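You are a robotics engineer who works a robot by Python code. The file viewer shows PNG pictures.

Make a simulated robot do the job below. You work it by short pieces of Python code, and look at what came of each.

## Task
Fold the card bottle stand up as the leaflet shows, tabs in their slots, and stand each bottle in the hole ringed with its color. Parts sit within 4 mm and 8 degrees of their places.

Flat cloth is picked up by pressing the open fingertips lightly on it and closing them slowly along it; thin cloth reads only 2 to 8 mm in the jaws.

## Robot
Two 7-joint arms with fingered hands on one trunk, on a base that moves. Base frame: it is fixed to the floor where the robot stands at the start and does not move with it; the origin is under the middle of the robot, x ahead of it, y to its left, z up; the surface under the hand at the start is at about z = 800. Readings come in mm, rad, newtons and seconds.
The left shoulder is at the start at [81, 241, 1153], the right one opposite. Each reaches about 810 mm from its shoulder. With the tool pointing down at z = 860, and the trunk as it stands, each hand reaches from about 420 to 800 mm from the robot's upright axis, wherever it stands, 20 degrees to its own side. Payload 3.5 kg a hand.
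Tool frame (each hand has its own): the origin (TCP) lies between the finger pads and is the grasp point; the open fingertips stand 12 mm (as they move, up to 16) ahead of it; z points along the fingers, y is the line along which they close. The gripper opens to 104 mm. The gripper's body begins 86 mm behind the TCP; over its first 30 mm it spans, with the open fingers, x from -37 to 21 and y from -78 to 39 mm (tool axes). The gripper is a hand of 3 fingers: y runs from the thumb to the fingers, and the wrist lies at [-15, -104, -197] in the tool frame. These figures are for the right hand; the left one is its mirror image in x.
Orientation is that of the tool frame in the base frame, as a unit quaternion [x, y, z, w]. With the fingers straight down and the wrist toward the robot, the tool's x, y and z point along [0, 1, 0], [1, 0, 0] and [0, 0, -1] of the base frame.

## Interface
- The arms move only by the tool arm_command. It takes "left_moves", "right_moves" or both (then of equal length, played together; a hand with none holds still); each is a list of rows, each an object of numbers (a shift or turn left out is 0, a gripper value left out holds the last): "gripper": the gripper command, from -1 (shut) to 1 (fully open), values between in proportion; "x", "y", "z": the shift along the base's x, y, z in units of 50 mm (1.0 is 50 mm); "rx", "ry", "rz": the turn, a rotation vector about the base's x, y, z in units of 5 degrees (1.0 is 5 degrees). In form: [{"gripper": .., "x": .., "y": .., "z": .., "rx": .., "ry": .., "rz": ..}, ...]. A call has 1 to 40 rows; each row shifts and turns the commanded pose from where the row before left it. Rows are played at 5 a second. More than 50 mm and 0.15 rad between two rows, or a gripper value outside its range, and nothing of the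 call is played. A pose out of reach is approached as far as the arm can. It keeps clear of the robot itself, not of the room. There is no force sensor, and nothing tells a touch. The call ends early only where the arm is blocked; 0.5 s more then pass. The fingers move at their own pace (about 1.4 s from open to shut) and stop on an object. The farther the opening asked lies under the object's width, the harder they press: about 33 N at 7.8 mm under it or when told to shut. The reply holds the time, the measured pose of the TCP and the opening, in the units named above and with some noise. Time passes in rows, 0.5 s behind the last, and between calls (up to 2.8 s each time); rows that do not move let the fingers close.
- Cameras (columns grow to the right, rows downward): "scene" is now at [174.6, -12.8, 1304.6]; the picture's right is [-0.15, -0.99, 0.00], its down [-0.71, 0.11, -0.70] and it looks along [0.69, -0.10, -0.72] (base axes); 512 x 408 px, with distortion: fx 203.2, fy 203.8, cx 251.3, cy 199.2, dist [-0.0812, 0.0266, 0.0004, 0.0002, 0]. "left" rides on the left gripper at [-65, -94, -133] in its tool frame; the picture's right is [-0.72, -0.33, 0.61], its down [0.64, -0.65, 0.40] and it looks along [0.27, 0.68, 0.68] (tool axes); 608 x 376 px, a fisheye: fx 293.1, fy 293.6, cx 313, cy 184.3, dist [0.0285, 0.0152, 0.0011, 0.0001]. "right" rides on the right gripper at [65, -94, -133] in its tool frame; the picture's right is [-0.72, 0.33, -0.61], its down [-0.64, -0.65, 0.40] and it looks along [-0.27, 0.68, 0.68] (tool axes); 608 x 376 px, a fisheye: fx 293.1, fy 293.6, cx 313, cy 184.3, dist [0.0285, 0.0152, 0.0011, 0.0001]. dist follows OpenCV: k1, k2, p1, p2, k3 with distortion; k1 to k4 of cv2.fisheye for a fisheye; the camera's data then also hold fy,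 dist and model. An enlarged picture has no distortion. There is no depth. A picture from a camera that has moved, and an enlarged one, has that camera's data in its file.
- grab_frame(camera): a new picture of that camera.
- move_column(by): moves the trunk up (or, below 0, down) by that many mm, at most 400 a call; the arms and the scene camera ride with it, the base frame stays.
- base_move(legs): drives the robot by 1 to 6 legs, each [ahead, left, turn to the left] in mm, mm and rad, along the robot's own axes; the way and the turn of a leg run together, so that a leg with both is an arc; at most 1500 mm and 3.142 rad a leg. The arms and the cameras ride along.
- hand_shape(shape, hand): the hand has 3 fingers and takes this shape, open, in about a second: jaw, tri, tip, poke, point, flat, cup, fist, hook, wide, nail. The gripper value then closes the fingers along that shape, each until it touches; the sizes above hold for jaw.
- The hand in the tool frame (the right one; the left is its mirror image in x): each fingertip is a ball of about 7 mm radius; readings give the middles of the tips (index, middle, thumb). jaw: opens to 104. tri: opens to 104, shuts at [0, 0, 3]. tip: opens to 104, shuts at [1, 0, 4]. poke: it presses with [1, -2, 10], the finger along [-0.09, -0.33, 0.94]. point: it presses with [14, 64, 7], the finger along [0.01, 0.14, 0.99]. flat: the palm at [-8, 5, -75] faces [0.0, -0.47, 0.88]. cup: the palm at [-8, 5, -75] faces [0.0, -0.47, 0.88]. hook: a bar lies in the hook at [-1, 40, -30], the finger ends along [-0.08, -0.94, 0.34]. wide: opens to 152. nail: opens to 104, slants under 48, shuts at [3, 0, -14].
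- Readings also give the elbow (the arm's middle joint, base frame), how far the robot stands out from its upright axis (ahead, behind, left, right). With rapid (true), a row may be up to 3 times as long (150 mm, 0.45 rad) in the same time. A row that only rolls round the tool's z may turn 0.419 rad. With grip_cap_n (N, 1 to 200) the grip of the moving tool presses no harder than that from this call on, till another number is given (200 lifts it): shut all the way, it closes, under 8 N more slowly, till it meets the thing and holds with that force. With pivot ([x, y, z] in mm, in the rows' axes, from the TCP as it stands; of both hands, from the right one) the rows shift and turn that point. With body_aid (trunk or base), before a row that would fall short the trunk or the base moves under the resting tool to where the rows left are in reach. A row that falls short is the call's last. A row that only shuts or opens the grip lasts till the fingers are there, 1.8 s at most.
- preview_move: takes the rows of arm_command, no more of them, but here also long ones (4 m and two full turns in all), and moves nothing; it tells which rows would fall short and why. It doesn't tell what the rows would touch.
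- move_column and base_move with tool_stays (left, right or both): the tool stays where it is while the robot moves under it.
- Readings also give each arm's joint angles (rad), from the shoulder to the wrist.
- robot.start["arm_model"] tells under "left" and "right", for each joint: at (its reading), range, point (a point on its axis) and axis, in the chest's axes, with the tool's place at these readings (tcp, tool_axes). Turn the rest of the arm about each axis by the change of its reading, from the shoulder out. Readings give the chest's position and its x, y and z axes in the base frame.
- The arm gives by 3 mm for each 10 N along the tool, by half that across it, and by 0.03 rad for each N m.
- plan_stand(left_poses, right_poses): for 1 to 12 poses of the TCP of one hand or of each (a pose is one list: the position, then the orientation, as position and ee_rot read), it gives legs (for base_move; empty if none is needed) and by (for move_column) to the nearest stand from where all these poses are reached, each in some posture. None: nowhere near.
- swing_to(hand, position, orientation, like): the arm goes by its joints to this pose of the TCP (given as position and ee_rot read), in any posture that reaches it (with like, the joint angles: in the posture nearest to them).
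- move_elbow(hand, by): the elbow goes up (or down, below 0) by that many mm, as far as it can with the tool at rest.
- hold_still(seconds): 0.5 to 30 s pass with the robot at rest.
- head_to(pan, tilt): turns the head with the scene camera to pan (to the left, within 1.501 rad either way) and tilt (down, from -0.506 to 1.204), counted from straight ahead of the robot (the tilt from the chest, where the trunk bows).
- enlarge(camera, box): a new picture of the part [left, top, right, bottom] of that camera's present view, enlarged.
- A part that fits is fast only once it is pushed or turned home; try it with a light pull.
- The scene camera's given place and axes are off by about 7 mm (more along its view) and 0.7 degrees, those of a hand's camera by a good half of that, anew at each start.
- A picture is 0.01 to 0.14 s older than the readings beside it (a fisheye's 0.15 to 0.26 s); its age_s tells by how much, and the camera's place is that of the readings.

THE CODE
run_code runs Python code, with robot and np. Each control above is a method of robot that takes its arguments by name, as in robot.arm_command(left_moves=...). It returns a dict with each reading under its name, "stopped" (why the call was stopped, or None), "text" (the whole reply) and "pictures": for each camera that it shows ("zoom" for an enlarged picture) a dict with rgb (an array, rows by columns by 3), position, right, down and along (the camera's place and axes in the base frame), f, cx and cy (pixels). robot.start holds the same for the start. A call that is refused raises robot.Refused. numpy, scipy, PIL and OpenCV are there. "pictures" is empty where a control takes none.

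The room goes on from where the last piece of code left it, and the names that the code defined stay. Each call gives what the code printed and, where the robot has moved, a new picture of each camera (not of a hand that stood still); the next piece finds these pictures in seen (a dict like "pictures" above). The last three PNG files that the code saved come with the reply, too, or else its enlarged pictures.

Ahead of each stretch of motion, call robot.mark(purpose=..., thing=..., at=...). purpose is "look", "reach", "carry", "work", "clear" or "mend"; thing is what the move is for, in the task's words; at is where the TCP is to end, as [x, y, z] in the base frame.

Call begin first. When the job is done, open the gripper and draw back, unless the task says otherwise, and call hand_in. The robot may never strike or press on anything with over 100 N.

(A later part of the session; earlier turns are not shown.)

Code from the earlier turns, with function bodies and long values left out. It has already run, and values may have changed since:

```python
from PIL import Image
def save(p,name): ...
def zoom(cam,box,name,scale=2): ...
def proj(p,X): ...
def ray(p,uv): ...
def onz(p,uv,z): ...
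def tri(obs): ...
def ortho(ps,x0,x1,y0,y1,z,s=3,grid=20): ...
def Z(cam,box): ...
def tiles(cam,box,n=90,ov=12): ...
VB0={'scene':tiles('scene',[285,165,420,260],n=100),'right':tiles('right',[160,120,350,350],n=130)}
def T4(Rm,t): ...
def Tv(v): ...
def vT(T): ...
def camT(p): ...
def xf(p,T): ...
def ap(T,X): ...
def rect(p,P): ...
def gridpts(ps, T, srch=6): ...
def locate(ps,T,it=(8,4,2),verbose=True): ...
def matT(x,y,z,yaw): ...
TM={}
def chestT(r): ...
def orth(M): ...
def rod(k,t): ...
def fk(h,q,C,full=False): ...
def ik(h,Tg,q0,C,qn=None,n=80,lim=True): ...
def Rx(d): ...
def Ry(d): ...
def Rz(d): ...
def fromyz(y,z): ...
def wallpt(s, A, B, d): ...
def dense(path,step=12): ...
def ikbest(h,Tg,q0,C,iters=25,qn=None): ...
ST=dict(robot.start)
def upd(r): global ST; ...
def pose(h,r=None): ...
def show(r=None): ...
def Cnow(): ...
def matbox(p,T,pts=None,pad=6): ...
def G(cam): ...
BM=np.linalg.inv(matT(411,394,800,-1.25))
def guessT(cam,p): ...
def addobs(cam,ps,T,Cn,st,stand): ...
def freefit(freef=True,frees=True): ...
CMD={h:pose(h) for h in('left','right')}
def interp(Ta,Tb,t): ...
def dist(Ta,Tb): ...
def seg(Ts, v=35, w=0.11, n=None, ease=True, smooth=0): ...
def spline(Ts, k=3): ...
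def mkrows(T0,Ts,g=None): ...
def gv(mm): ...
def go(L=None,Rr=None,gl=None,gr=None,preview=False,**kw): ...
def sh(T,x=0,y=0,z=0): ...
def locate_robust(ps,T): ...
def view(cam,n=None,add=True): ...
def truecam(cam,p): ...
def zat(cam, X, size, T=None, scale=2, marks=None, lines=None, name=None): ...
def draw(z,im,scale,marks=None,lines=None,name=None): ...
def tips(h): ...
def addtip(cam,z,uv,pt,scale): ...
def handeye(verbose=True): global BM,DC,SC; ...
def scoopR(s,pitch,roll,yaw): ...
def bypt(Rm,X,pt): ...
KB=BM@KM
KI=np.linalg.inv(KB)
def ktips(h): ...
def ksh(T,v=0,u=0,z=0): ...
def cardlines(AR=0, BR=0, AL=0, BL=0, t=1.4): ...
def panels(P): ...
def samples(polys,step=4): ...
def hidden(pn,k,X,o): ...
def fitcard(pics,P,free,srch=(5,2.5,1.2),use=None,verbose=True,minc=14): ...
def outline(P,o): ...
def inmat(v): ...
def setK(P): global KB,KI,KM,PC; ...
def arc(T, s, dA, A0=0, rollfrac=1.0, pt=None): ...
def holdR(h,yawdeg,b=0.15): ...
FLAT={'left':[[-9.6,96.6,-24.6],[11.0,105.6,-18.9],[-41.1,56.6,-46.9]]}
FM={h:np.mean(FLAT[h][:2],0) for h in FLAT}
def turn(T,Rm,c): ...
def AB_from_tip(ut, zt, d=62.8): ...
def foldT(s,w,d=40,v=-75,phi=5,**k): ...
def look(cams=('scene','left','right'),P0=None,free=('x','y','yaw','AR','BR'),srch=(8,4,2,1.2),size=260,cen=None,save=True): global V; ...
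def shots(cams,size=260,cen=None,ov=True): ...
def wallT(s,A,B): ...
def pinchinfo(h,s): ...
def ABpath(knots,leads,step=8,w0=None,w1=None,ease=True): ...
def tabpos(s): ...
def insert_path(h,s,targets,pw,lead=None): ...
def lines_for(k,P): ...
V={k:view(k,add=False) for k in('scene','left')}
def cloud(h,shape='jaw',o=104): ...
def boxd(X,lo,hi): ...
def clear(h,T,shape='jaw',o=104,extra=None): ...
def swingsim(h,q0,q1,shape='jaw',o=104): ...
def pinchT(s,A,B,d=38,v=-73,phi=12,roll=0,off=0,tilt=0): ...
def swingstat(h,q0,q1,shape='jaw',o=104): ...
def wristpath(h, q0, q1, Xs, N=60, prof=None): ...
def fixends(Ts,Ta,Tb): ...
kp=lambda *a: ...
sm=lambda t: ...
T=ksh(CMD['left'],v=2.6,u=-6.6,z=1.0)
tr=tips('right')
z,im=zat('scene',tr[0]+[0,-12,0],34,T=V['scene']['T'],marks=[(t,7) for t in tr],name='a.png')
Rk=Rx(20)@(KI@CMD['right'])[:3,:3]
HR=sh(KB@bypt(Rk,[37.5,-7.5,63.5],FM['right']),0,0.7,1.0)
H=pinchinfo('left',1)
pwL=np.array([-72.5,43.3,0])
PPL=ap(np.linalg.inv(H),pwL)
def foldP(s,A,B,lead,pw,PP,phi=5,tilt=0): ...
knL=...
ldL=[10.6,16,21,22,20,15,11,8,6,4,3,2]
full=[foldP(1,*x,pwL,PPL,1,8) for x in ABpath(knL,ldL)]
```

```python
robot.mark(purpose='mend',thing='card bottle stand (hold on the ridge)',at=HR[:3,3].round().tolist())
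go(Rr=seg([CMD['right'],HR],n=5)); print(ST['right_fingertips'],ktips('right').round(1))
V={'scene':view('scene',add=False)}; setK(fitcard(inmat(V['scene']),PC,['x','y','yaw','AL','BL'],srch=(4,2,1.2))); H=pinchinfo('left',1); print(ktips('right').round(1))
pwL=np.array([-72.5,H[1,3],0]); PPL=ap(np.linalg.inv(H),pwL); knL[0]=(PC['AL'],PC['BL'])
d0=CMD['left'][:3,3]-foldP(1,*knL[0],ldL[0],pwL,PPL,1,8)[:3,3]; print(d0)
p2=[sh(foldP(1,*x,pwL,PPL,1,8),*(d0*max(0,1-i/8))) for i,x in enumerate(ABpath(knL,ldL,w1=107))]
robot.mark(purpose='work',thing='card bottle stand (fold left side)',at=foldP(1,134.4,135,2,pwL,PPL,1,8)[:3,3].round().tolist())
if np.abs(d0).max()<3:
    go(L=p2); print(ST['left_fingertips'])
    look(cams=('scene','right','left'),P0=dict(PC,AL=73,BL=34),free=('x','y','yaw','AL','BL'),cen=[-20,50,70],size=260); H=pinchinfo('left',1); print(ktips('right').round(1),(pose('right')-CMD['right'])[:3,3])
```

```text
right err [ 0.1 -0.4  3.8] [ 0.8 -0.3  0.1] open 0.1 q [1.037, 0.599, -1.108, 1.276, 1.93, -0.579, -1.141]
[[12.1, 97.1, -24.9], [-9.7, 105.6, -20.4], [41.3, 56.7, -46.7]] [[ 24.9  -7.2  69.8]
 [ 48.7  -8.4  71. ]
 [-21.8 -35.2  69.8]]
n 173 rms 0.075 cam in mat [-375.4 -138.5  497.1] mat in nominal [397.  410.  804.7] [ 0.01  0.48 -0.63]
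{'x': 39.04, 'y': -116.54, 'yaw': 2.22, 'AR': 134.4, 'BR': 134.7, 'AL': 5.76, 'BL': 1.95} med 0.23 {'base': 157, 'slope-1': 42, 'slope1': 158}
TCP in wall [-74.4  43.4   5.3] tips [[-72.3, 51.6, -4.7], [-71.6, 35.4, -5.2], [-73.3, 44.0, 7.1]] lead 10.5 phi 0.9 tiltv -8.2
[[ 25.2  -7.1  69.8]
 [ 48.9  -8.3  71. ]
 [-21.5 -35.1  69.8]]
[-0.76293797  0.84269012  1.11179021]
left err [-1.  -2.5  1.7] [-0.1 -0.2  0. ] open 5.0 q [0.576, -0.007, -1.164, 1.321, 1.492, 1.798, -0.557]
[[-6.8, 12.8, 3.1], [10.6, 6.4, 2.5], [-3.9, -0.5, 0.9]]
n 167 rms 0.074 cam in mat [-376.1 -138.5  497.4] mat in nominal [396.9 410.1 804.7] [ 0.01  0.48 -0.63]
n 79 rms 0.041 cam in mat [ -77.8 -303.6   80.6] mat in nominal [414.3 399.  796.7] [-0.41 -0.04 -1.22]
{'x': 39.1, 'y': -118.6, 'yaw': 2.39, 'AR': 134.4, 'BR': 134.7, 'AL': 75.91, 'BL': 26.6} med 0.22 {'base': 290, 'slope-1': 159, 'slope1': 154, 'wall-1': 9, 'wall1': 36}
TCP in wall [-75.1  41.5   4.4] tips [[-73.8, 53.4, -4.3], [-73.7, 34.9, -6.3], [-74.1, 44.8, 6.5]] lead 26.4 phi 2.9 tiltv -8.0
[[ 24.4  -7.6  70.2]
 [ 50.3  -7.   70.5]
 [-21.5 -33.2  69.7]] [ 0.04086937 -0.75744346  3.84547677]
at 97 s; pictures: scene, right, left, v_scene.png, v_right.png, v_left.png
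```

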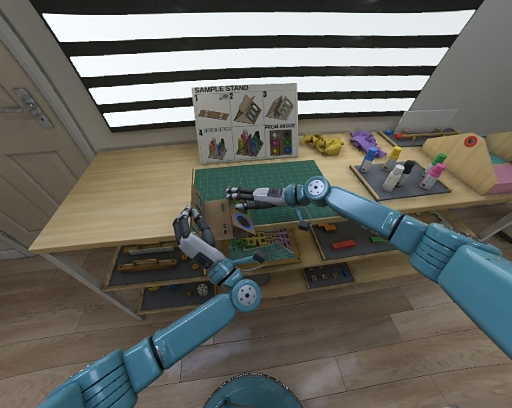

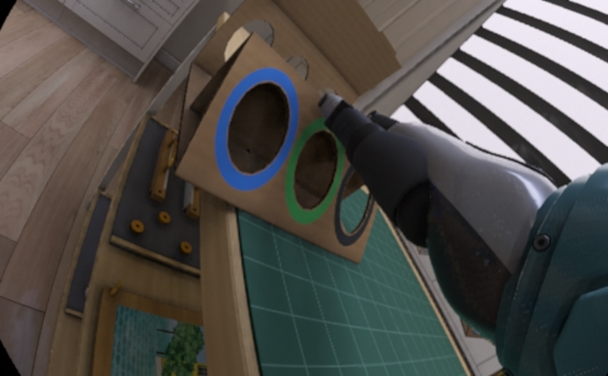

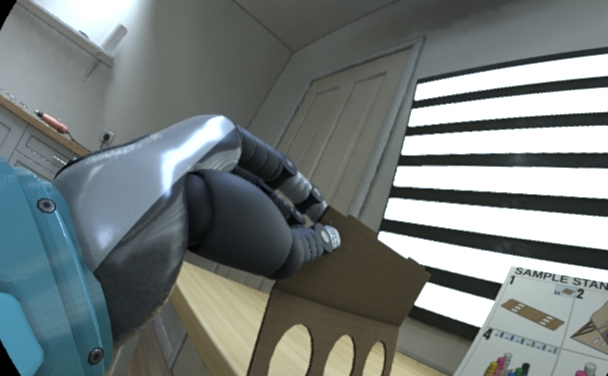

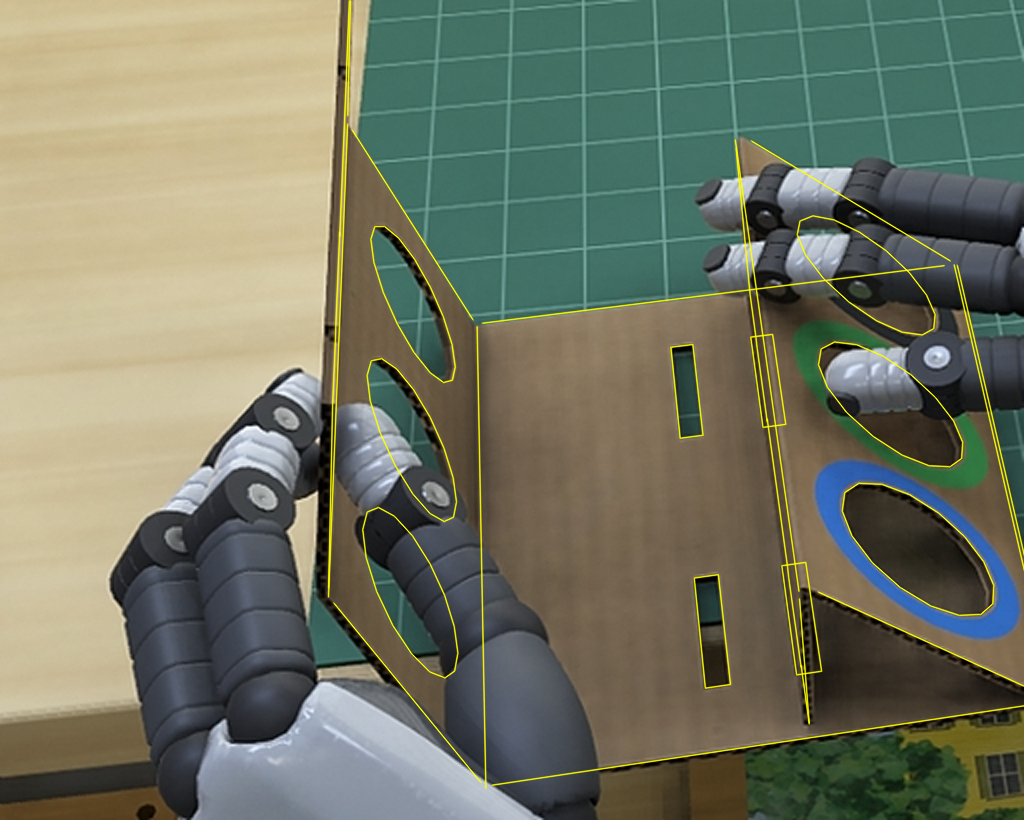

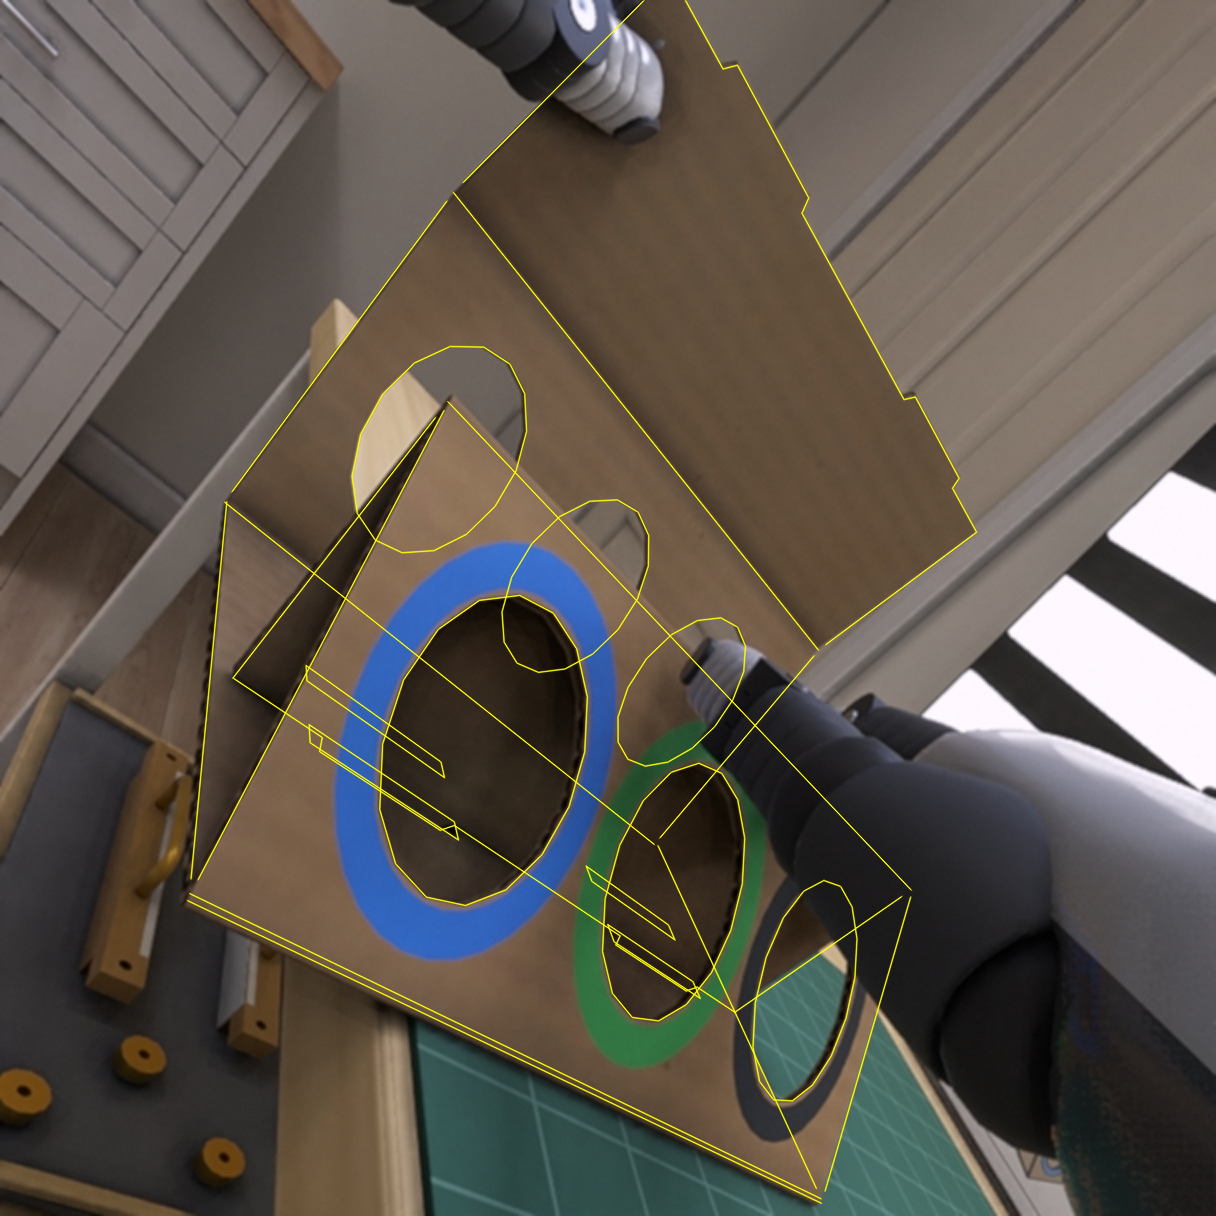

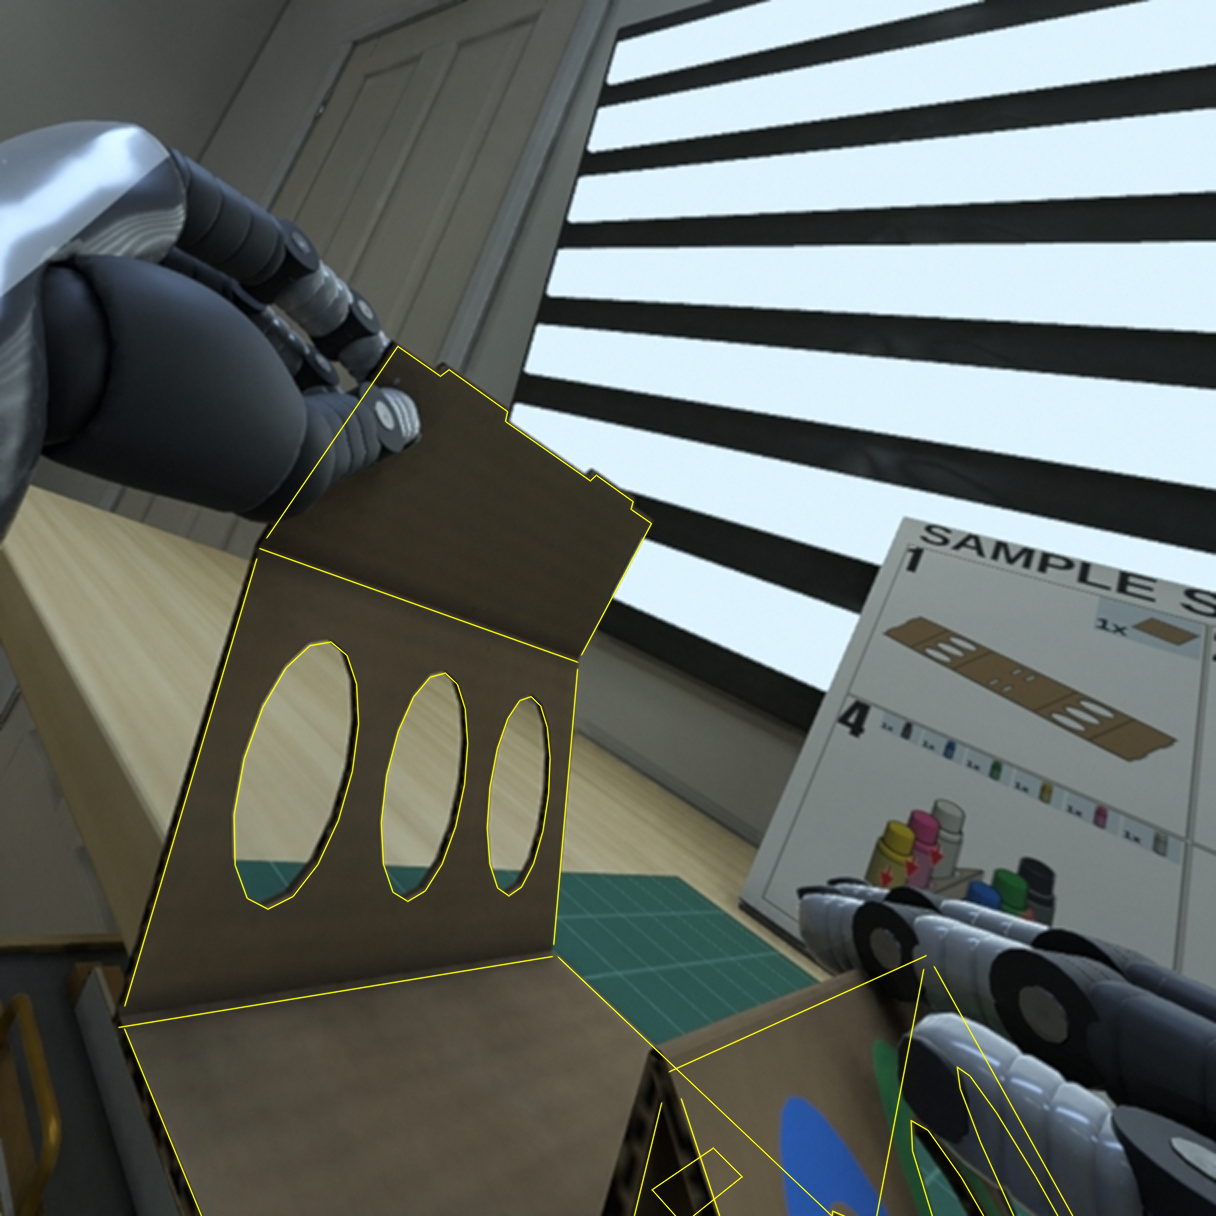

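```python
pwL=np.array([-73.5,44.0,0]); PPL=ap(np.linalg.inv(H),pwL); print(PPL)
kn=[(PC['AL'],PC['BL']),(80,58)]+knL[5:-1]; ld=[26.4,22]+ldL[5:-1]
d0=CMD['left'][:3,3]-foldP(1,*kn[0],ld[0],pwL,PPL,2.5,8)[:3,3]; print(d0)
ab=ABpath(kn,ld); p2=[sh(foldP(1,*x,pwL,PPL,2.5,8),*(d0*max(0,1-i/8))) for i,x in enumerate(ab)]
r=go(L=p2,preview=True)
if 'every row' in r['text']:
    go(L=p2); print(ST['left_fingertips'])
    look(cams=('scene','right'),P0=dict(PC,AL=ab[-1][0],BL=ab[-1][1]),free=('x','y','yaw','AL','BL'),cen=[-30,12,30],size=170); H=pinchinfo('left',1); print(ktips('right').round(1),tabpos(1))
```

```text
[-0.32225277  4.81234373  2.33270669]
[ 0.99700973  2.58595431 -1.7995563 ]
every row is in reach
left fingertips at the last pose, as now bent (base frame): [[374.0, 281.0, 827.0], [373.0, 291.0, 843.0], [374.0, 295.0, 828.0]]
left err [ 0.5 -1.7  1. ] [ 0.2 -0.3 -0. ] open 5.6 q [0.761, 0.529, -1.48, 1.641, 1.478, 0.668, -2.244]
[[-3.6, 10.6, 2.3], [11.0, 9.9, 4.4], [1.4, -2.1, 1.1]]
n 167 rms 0.071 cam in mat [-375.4 -138.8  496.3] mat in nominal [396.9 410.1 804.8] [ 0.01  0.48 -0.63]
n 79 rms 0.047 cam in mat [ -77.7 -303.8   80.5] mat in nominal [414.1 398.8 796.8] [-0.4  -0.09 -1.2 ]
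{'x': 39.07, 'y': -118.73, 'yaw': 2.05, 'AR': 134.4, 'BR': 134.7, 'AL': 122.57, 'BL': 133.06} med 0.13 {'base': 88, 'slope-1': 159, 'slope1': 99, 'wall1': 31, 'wall-1': 10}
TCP in wall [-74.8  43.1   3.7] tips [[-73.8, 47.5, -6.8], [-72.3, 32.8, -7.5], [-73.5, 41.5, 5.5]] lead 4.5 phi -2.2 tiltv -7.8
[[ 24.4  -6.   69.8]
 [ 51.1  -5.2  72. ]
 [-21.5 -33.4  69.7]] [11.1  14.47]
at 101 s; pictures: scene, right, left, v_scene.png, v_right.png
```

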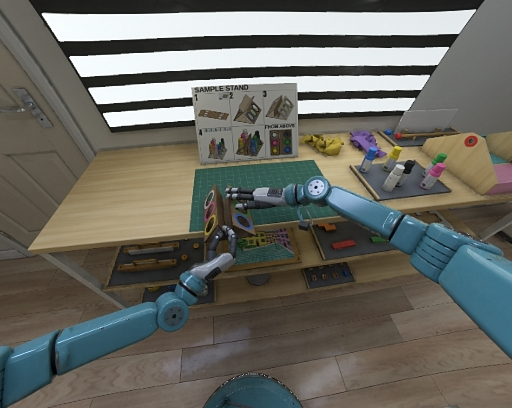

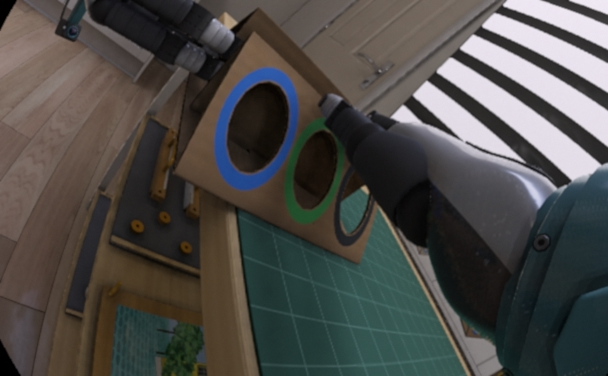

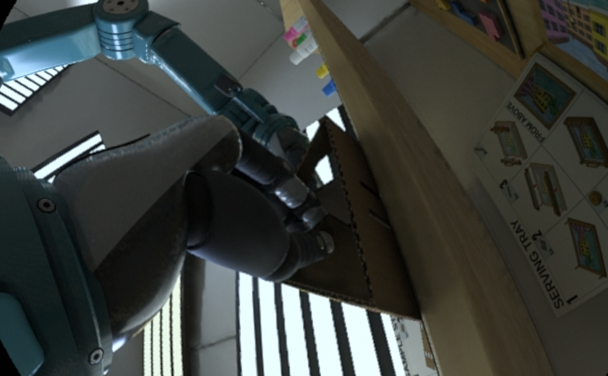

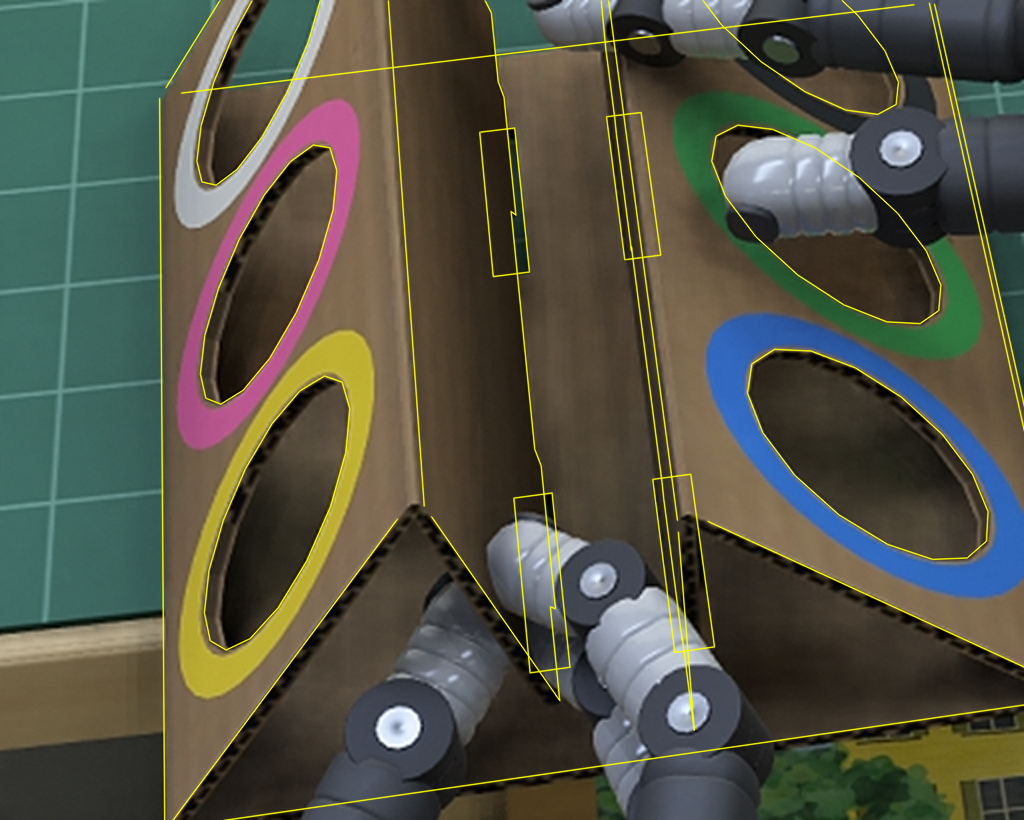

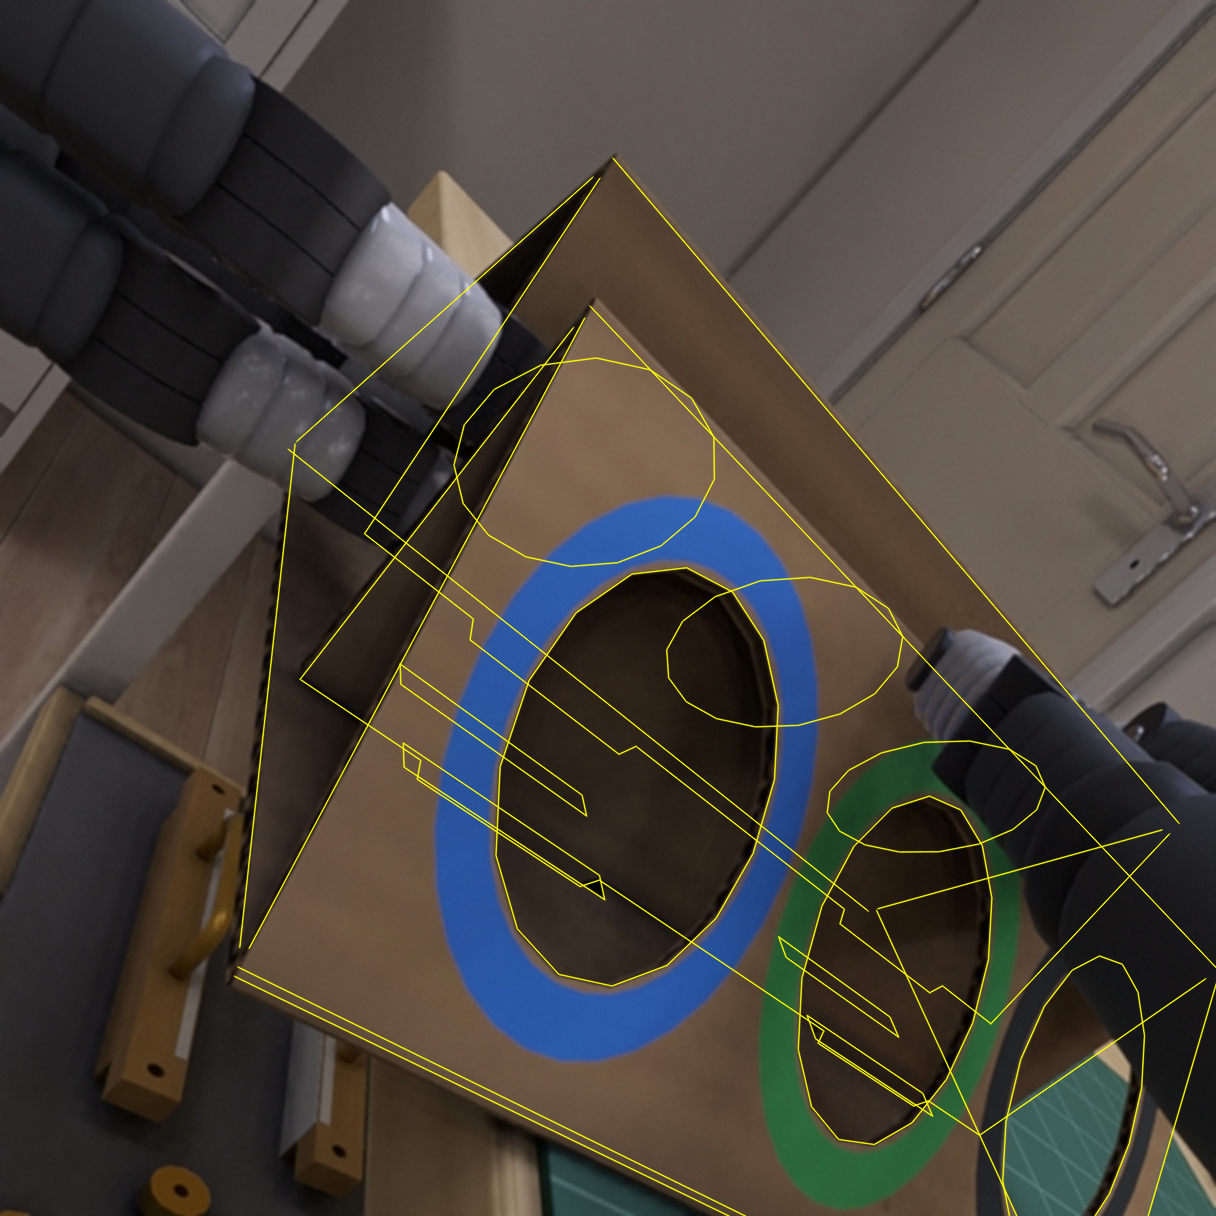

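```python
tg=[(11.5,12),(12,8.5),(12.2,5.5),(12.2,3),(12.2,0.8),(12.2,-1.0),(12.2,-2.0)]
p3=insert_path('left',1,tg,pwL,lead=0.8)
out=[]
for i,(T,t) in enumerate(zip(p3,tg)):
    X=ap(T,PPL); out.append(turn(T,Rz(-6*min(1,(i+1)/4)),X))
print((KI@p3[-1])[:3,2].round(2),(KI@out[-1])[:3,2].round(2))
go(L=out); print(ST['left_fingertips'])
look(cams=('scene','right'),P0=dict(PC,AL=134.3,BL=135),free=('x','y','yaw','AL','BL'),srch=(3,2,1.2),save=False); H=pinchinfo('left',1); print(tabpos(1))
z,im=zat('scene',ap(KB,[-50,5,25]),40,T=V['scene']['T'],name='a.png')
z,im=zat('scene',ap(KB,[30,5,20]),40,T=V['scene']['T'],name='b.png')
z,im=zat('left',ap(KB,[-62,5,3]),130,name='c.png')
```

```text
[ 0.99 -0.14  0.04] [ 0.97 -0.24  0.04]
left err [-0.1 -1.1  5.1] [-0.1 -0.4 -0.3] open 5.0 q [0.819, 0.583, -1.484, 1.684, 1.567, 0.445, -2.426]
[[-6.3, 10.1, 2.1], [11.3, 9.3, 3.6], [0.8, -2.8, 1.2]]
n 168 rms 0.073 cam in mat [-376.1 -138.   496.5] mat in nominal [397.  410.1 804.8] [ 0.01  0.49 -0.63]
n 80 rms 0.053 cam in mat [ -78.3 -302.9   80.3] mat in nominal [414.3 398.6 798.4] [-0.32 -0.01 -1.26]
{'x': 38.74, 'y': -118.77, 'yaw': 2.1, 'AR': 134.4, 'BR': 134.7, 'AL': 134.33, 'BL': 140.94} med 0.26 {'base': 80, 'slope-1': 165, 'slope1': 110, 'wall1': 7, 'wall-1': 13}
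TCP in wall [-74.5  42.1  -0.4] tips [[-74.5, 48.0, -11.0], [-73.9, 30.3, -9.8], [-72.7, 41.3, 2.1]] lead -1.6 phi -3.8 tiltv -14.0
[18.39  1.6 ]
at 103 s; pictures: scene, right, left, a.png, b.png, c.png
```

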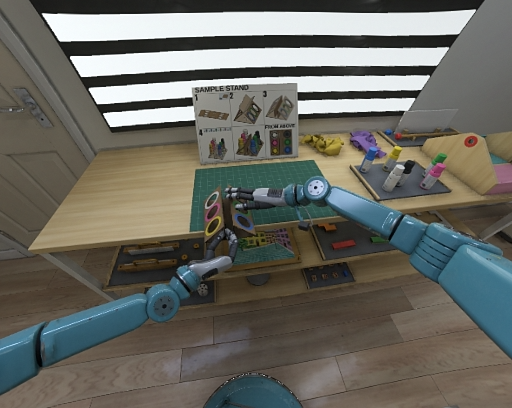

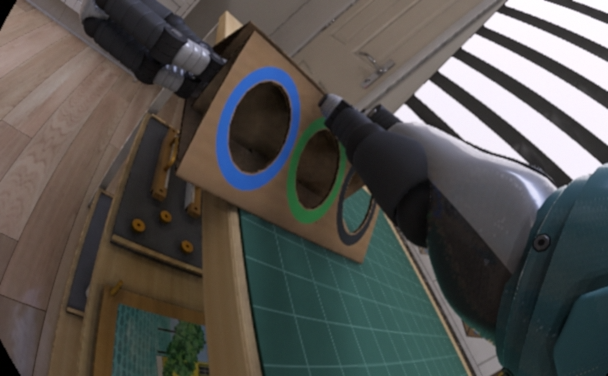

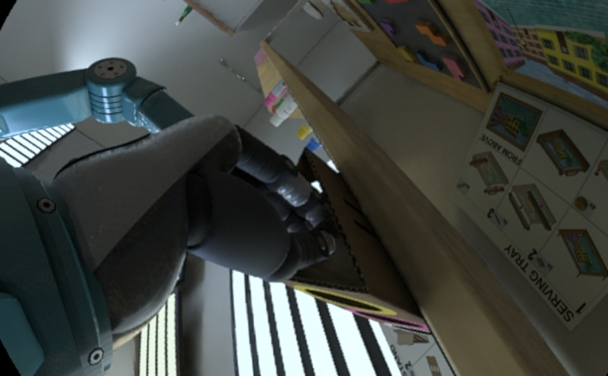

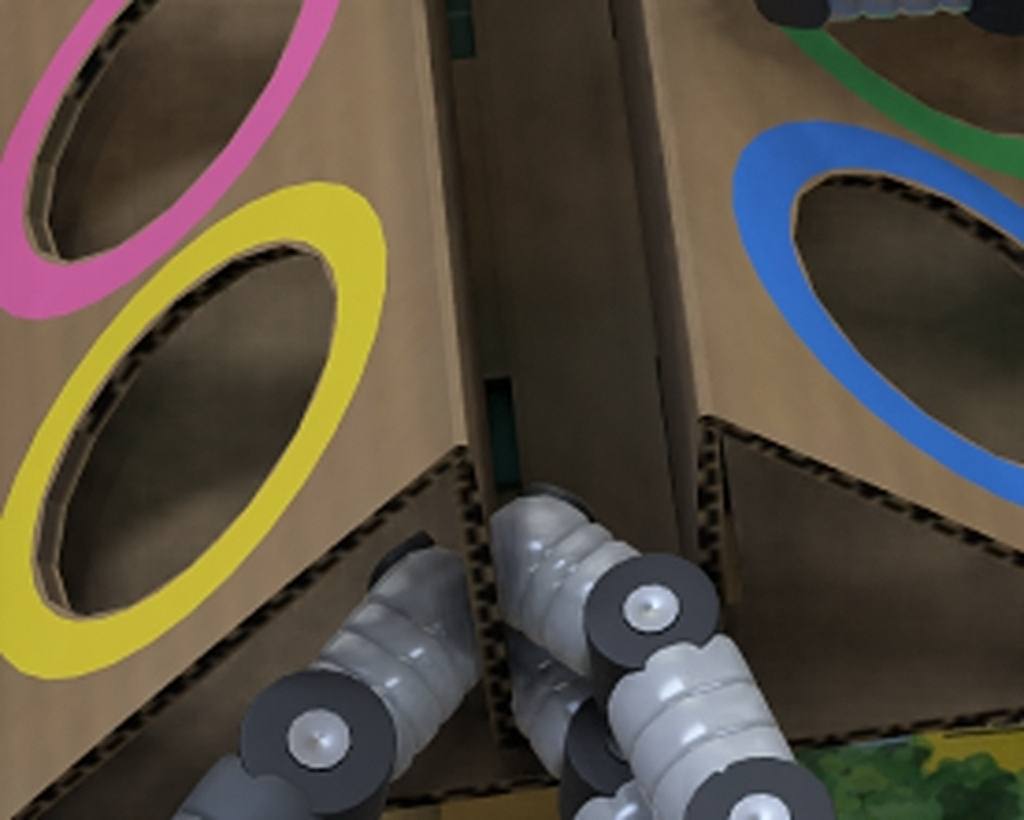

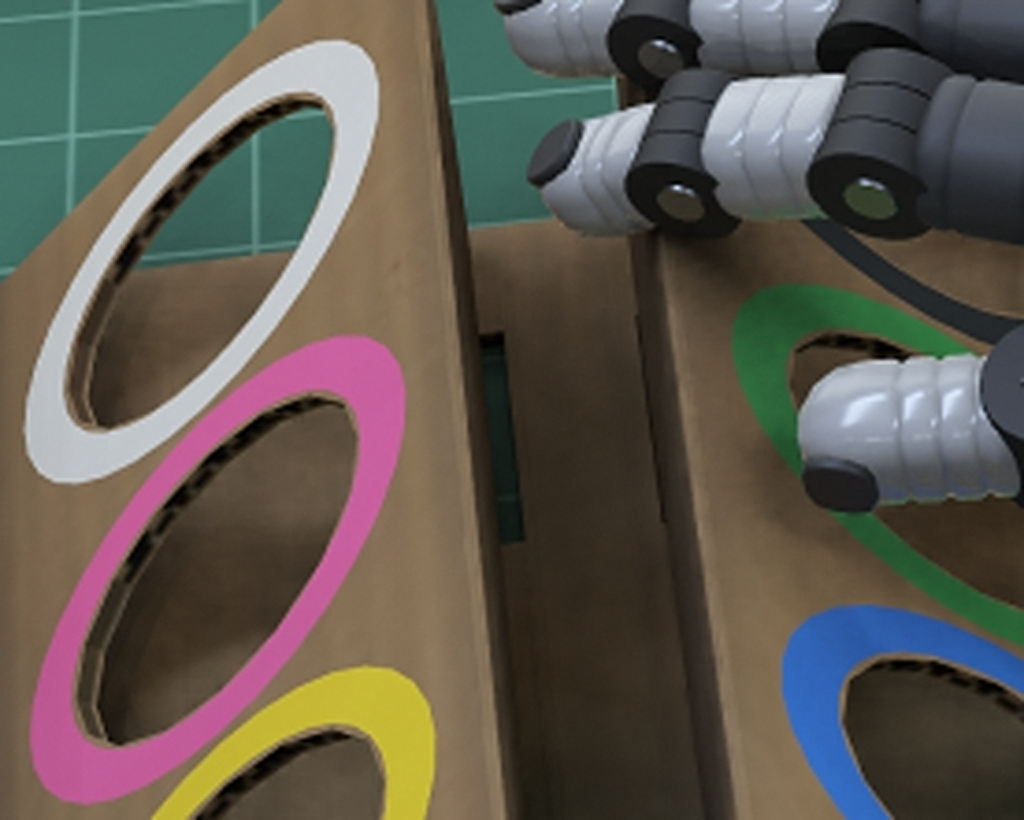

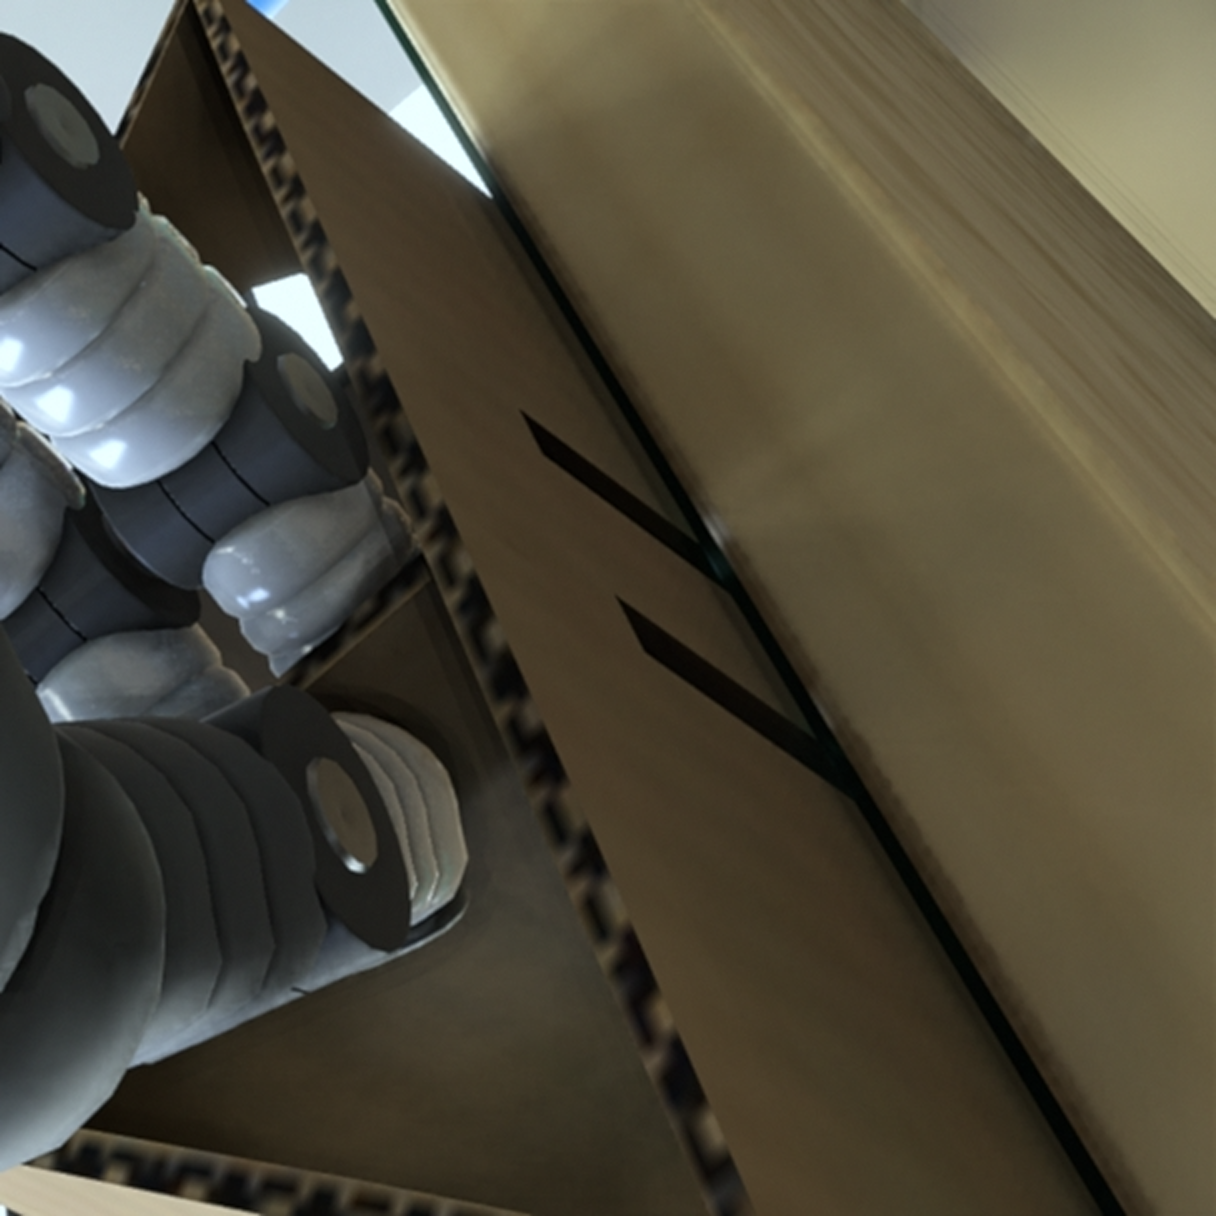

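```python
def onplane(z,uv,scale,axis,val):
    o=ap(KI,z['position']); d=KI[:3,:3]@ray(z,(np.array(uv)+.5)/scale-.5); return (o+d*(val-o[axis])/d[axis]).round(2)
z,im=zat('scene',ap(KB,[-50,5,25]),40,T=V['scene']['T'],lines=lines_for('scene',dict(PC,BL=136)),name='a.png')
print('foot',onplane(z,(515,746),2,0,-79),'ridge',onplane(z,(461,448),2,0,-82.4),'slot corner',onplane(z,(511,378),2,2,2.8),'wall face at slot',onplane(z,(486,380),2,2,2.8))
```

```text
foot [-79.    12.18   4.31] ridge [-82.4   12.7   64.19] slot corner [-25.71   8.38   2.8 ] wall face at slot [-25.5   11.36   2.8 ]
at 103 s; pictures: a.png
```

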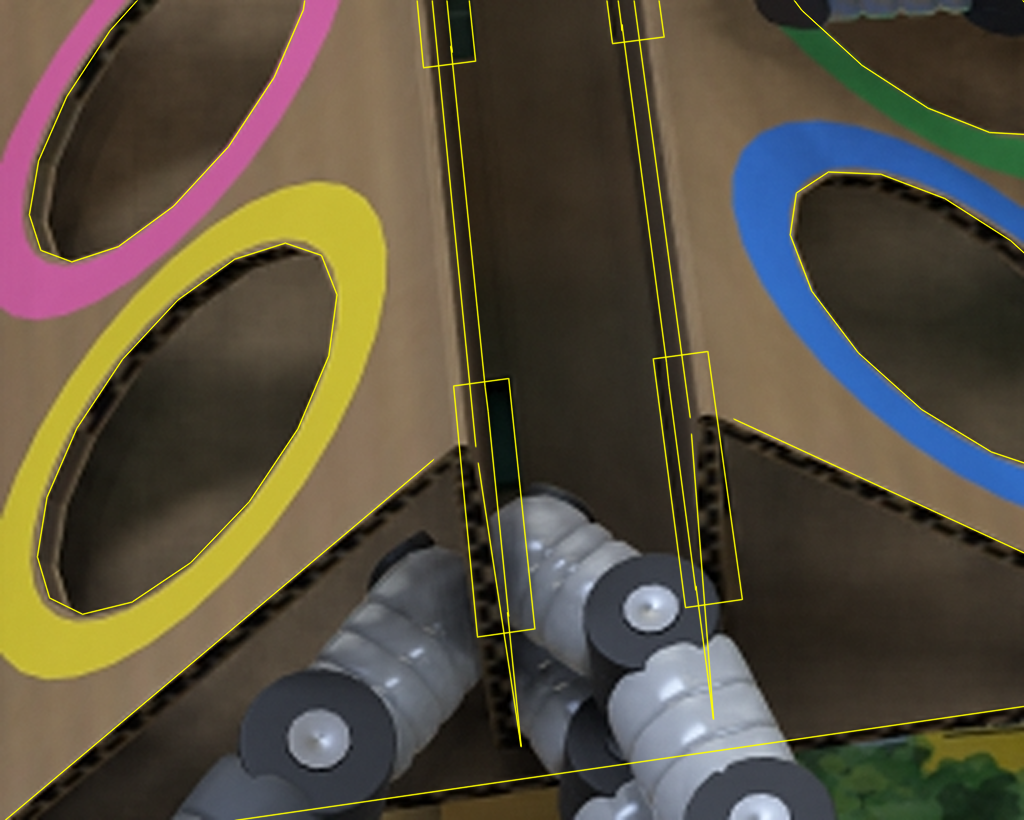

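```python
setK(dict(PC,BL=135.8))
T0=CMD['left']; T1=ksh(T0,z=3.6); T2=ksh(T1,u=-2.5); T3=ksh(T2,v=-24,u=2); T4_=ksh(T3,v=-30,u=25,z=20)
robot.mark(purpose='clear',thing='card bottle stand (left wall)',at=T4_[:3,3].round().tolist())
p=[T1,ksh(T1,u=-1),T2,T2,ksh(T2,v=-3)]+seg(spline([ksh(T2,v=-3),T3,T4_]),v=20)
go(L=p,gl=[-1]+[gv(14)]*(len(p)-1))
look(cams=('scene','right'),free=('x','y','yaw','AL','AR'),srch=(3,2,1.2),save=False)
z,im=zat('scene',ap(KB,[-50,0,25]),44,T=V['scene']['T'],name='a.png'); za=z
z,im=zat('scene',ap(KB,[0,0,25]),90,T=V['scene']['T'],lines=lines_for('scene',PC),name='b.png')
```

```text
left err [-0.2 -0.3  1.2] [ 0.  -0.3  0.1] open 15.7 q [0.735, 0.728, -1.484, 1.941, 1.726, 0.494, -2.67]
n 169 rms 0.07 cam in mat [-375.8 -138.7  497.2] mat in nominal [397.  410.1 804.7] [ 0.01  0.49 -0.63]
n 75 rms 0.059 cam in mat [ -77.9 -304.2   80.5] mat in nominal [413.  398.6 795.7] [-0.37  0.01 -1.1 ]
{'x': 39.21, 'y': -121.02, 'yaw': 3.02, 'AR': 134.48, 'BR': 134.7, 'AL': 133.94, 'BL': 135.8} med 0.2 {'base': 127, 'slope-1': 159, 'slope1': 104, 'wall-1': 12, 'wall1': 13}
at 106 s; pictures: scene, left, a.png, b.png
```

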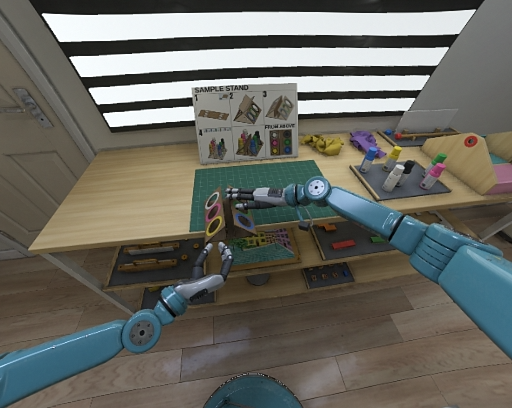

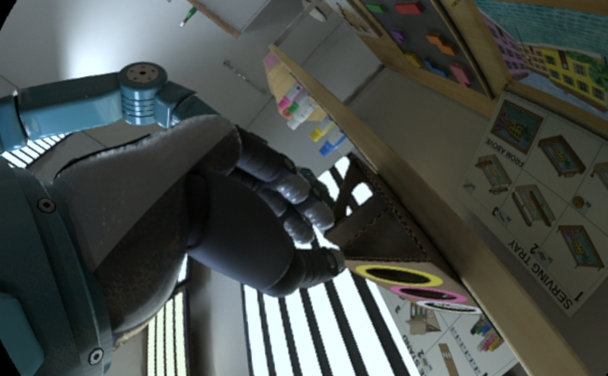

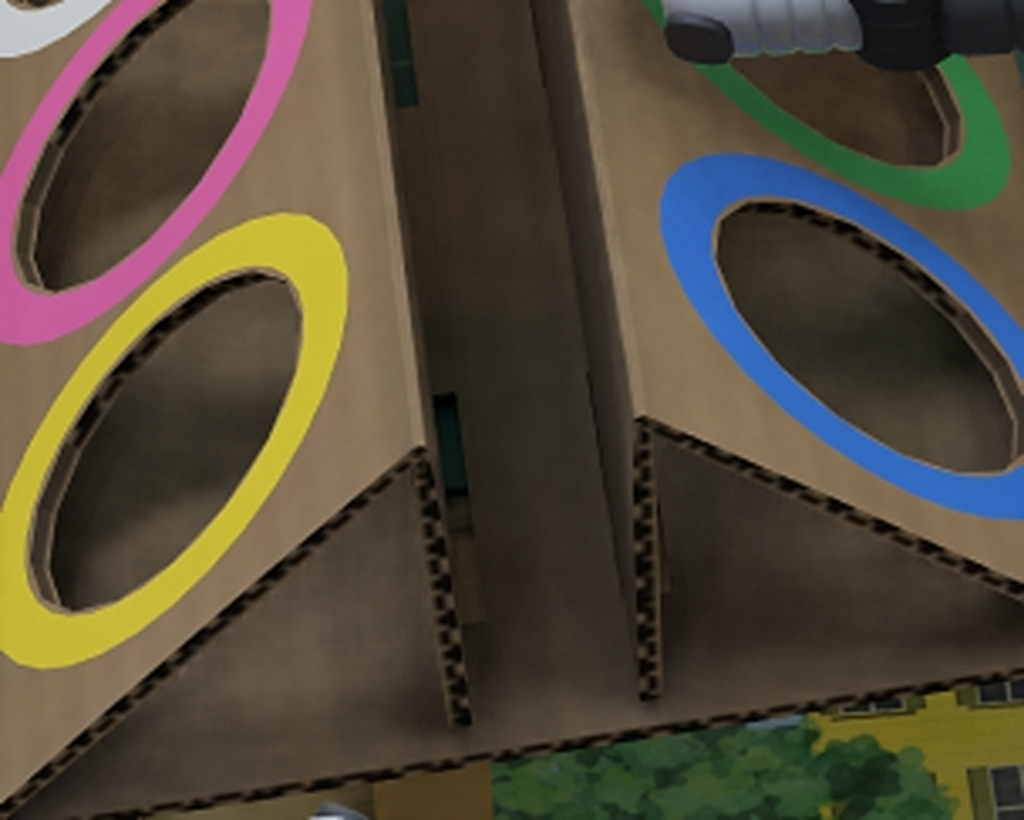

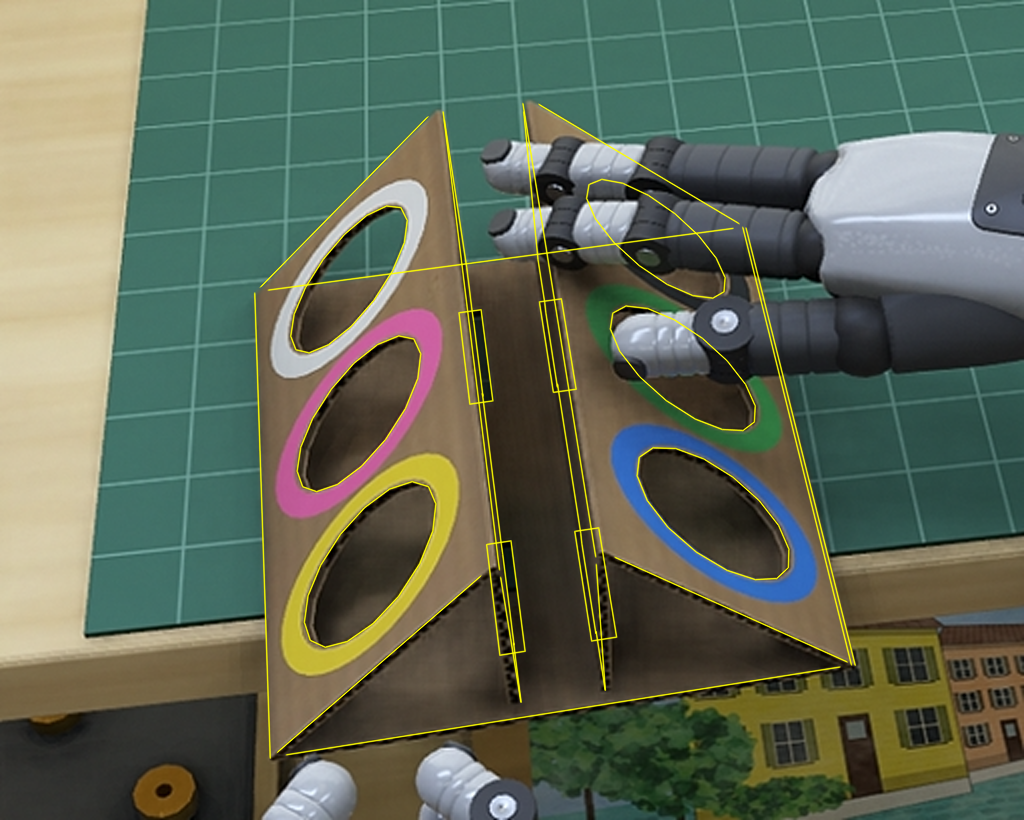

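```python
bs=[xf(p,BM@TM['scene']) for p in VB0['scene']]; br=[xf(p,BM@TM['right']) for p in VB0['right']]
o1=ortho(bs,400,680,-400,-90,895,s=3,grid=20); o2=ortho(br,400,680,-400,-90,895,s=3,grid=20)
Image.fromarray(np.hstack([o1,o2])).save('o.png')
print(bs[0]['position'],br[0]['position'])
```

```text
[ 183.63504195  -24.04812365 1296.83527874] [ 293.74279232 -242.32771451 1198.56970517]
at 106 s; pictures: o.png
```

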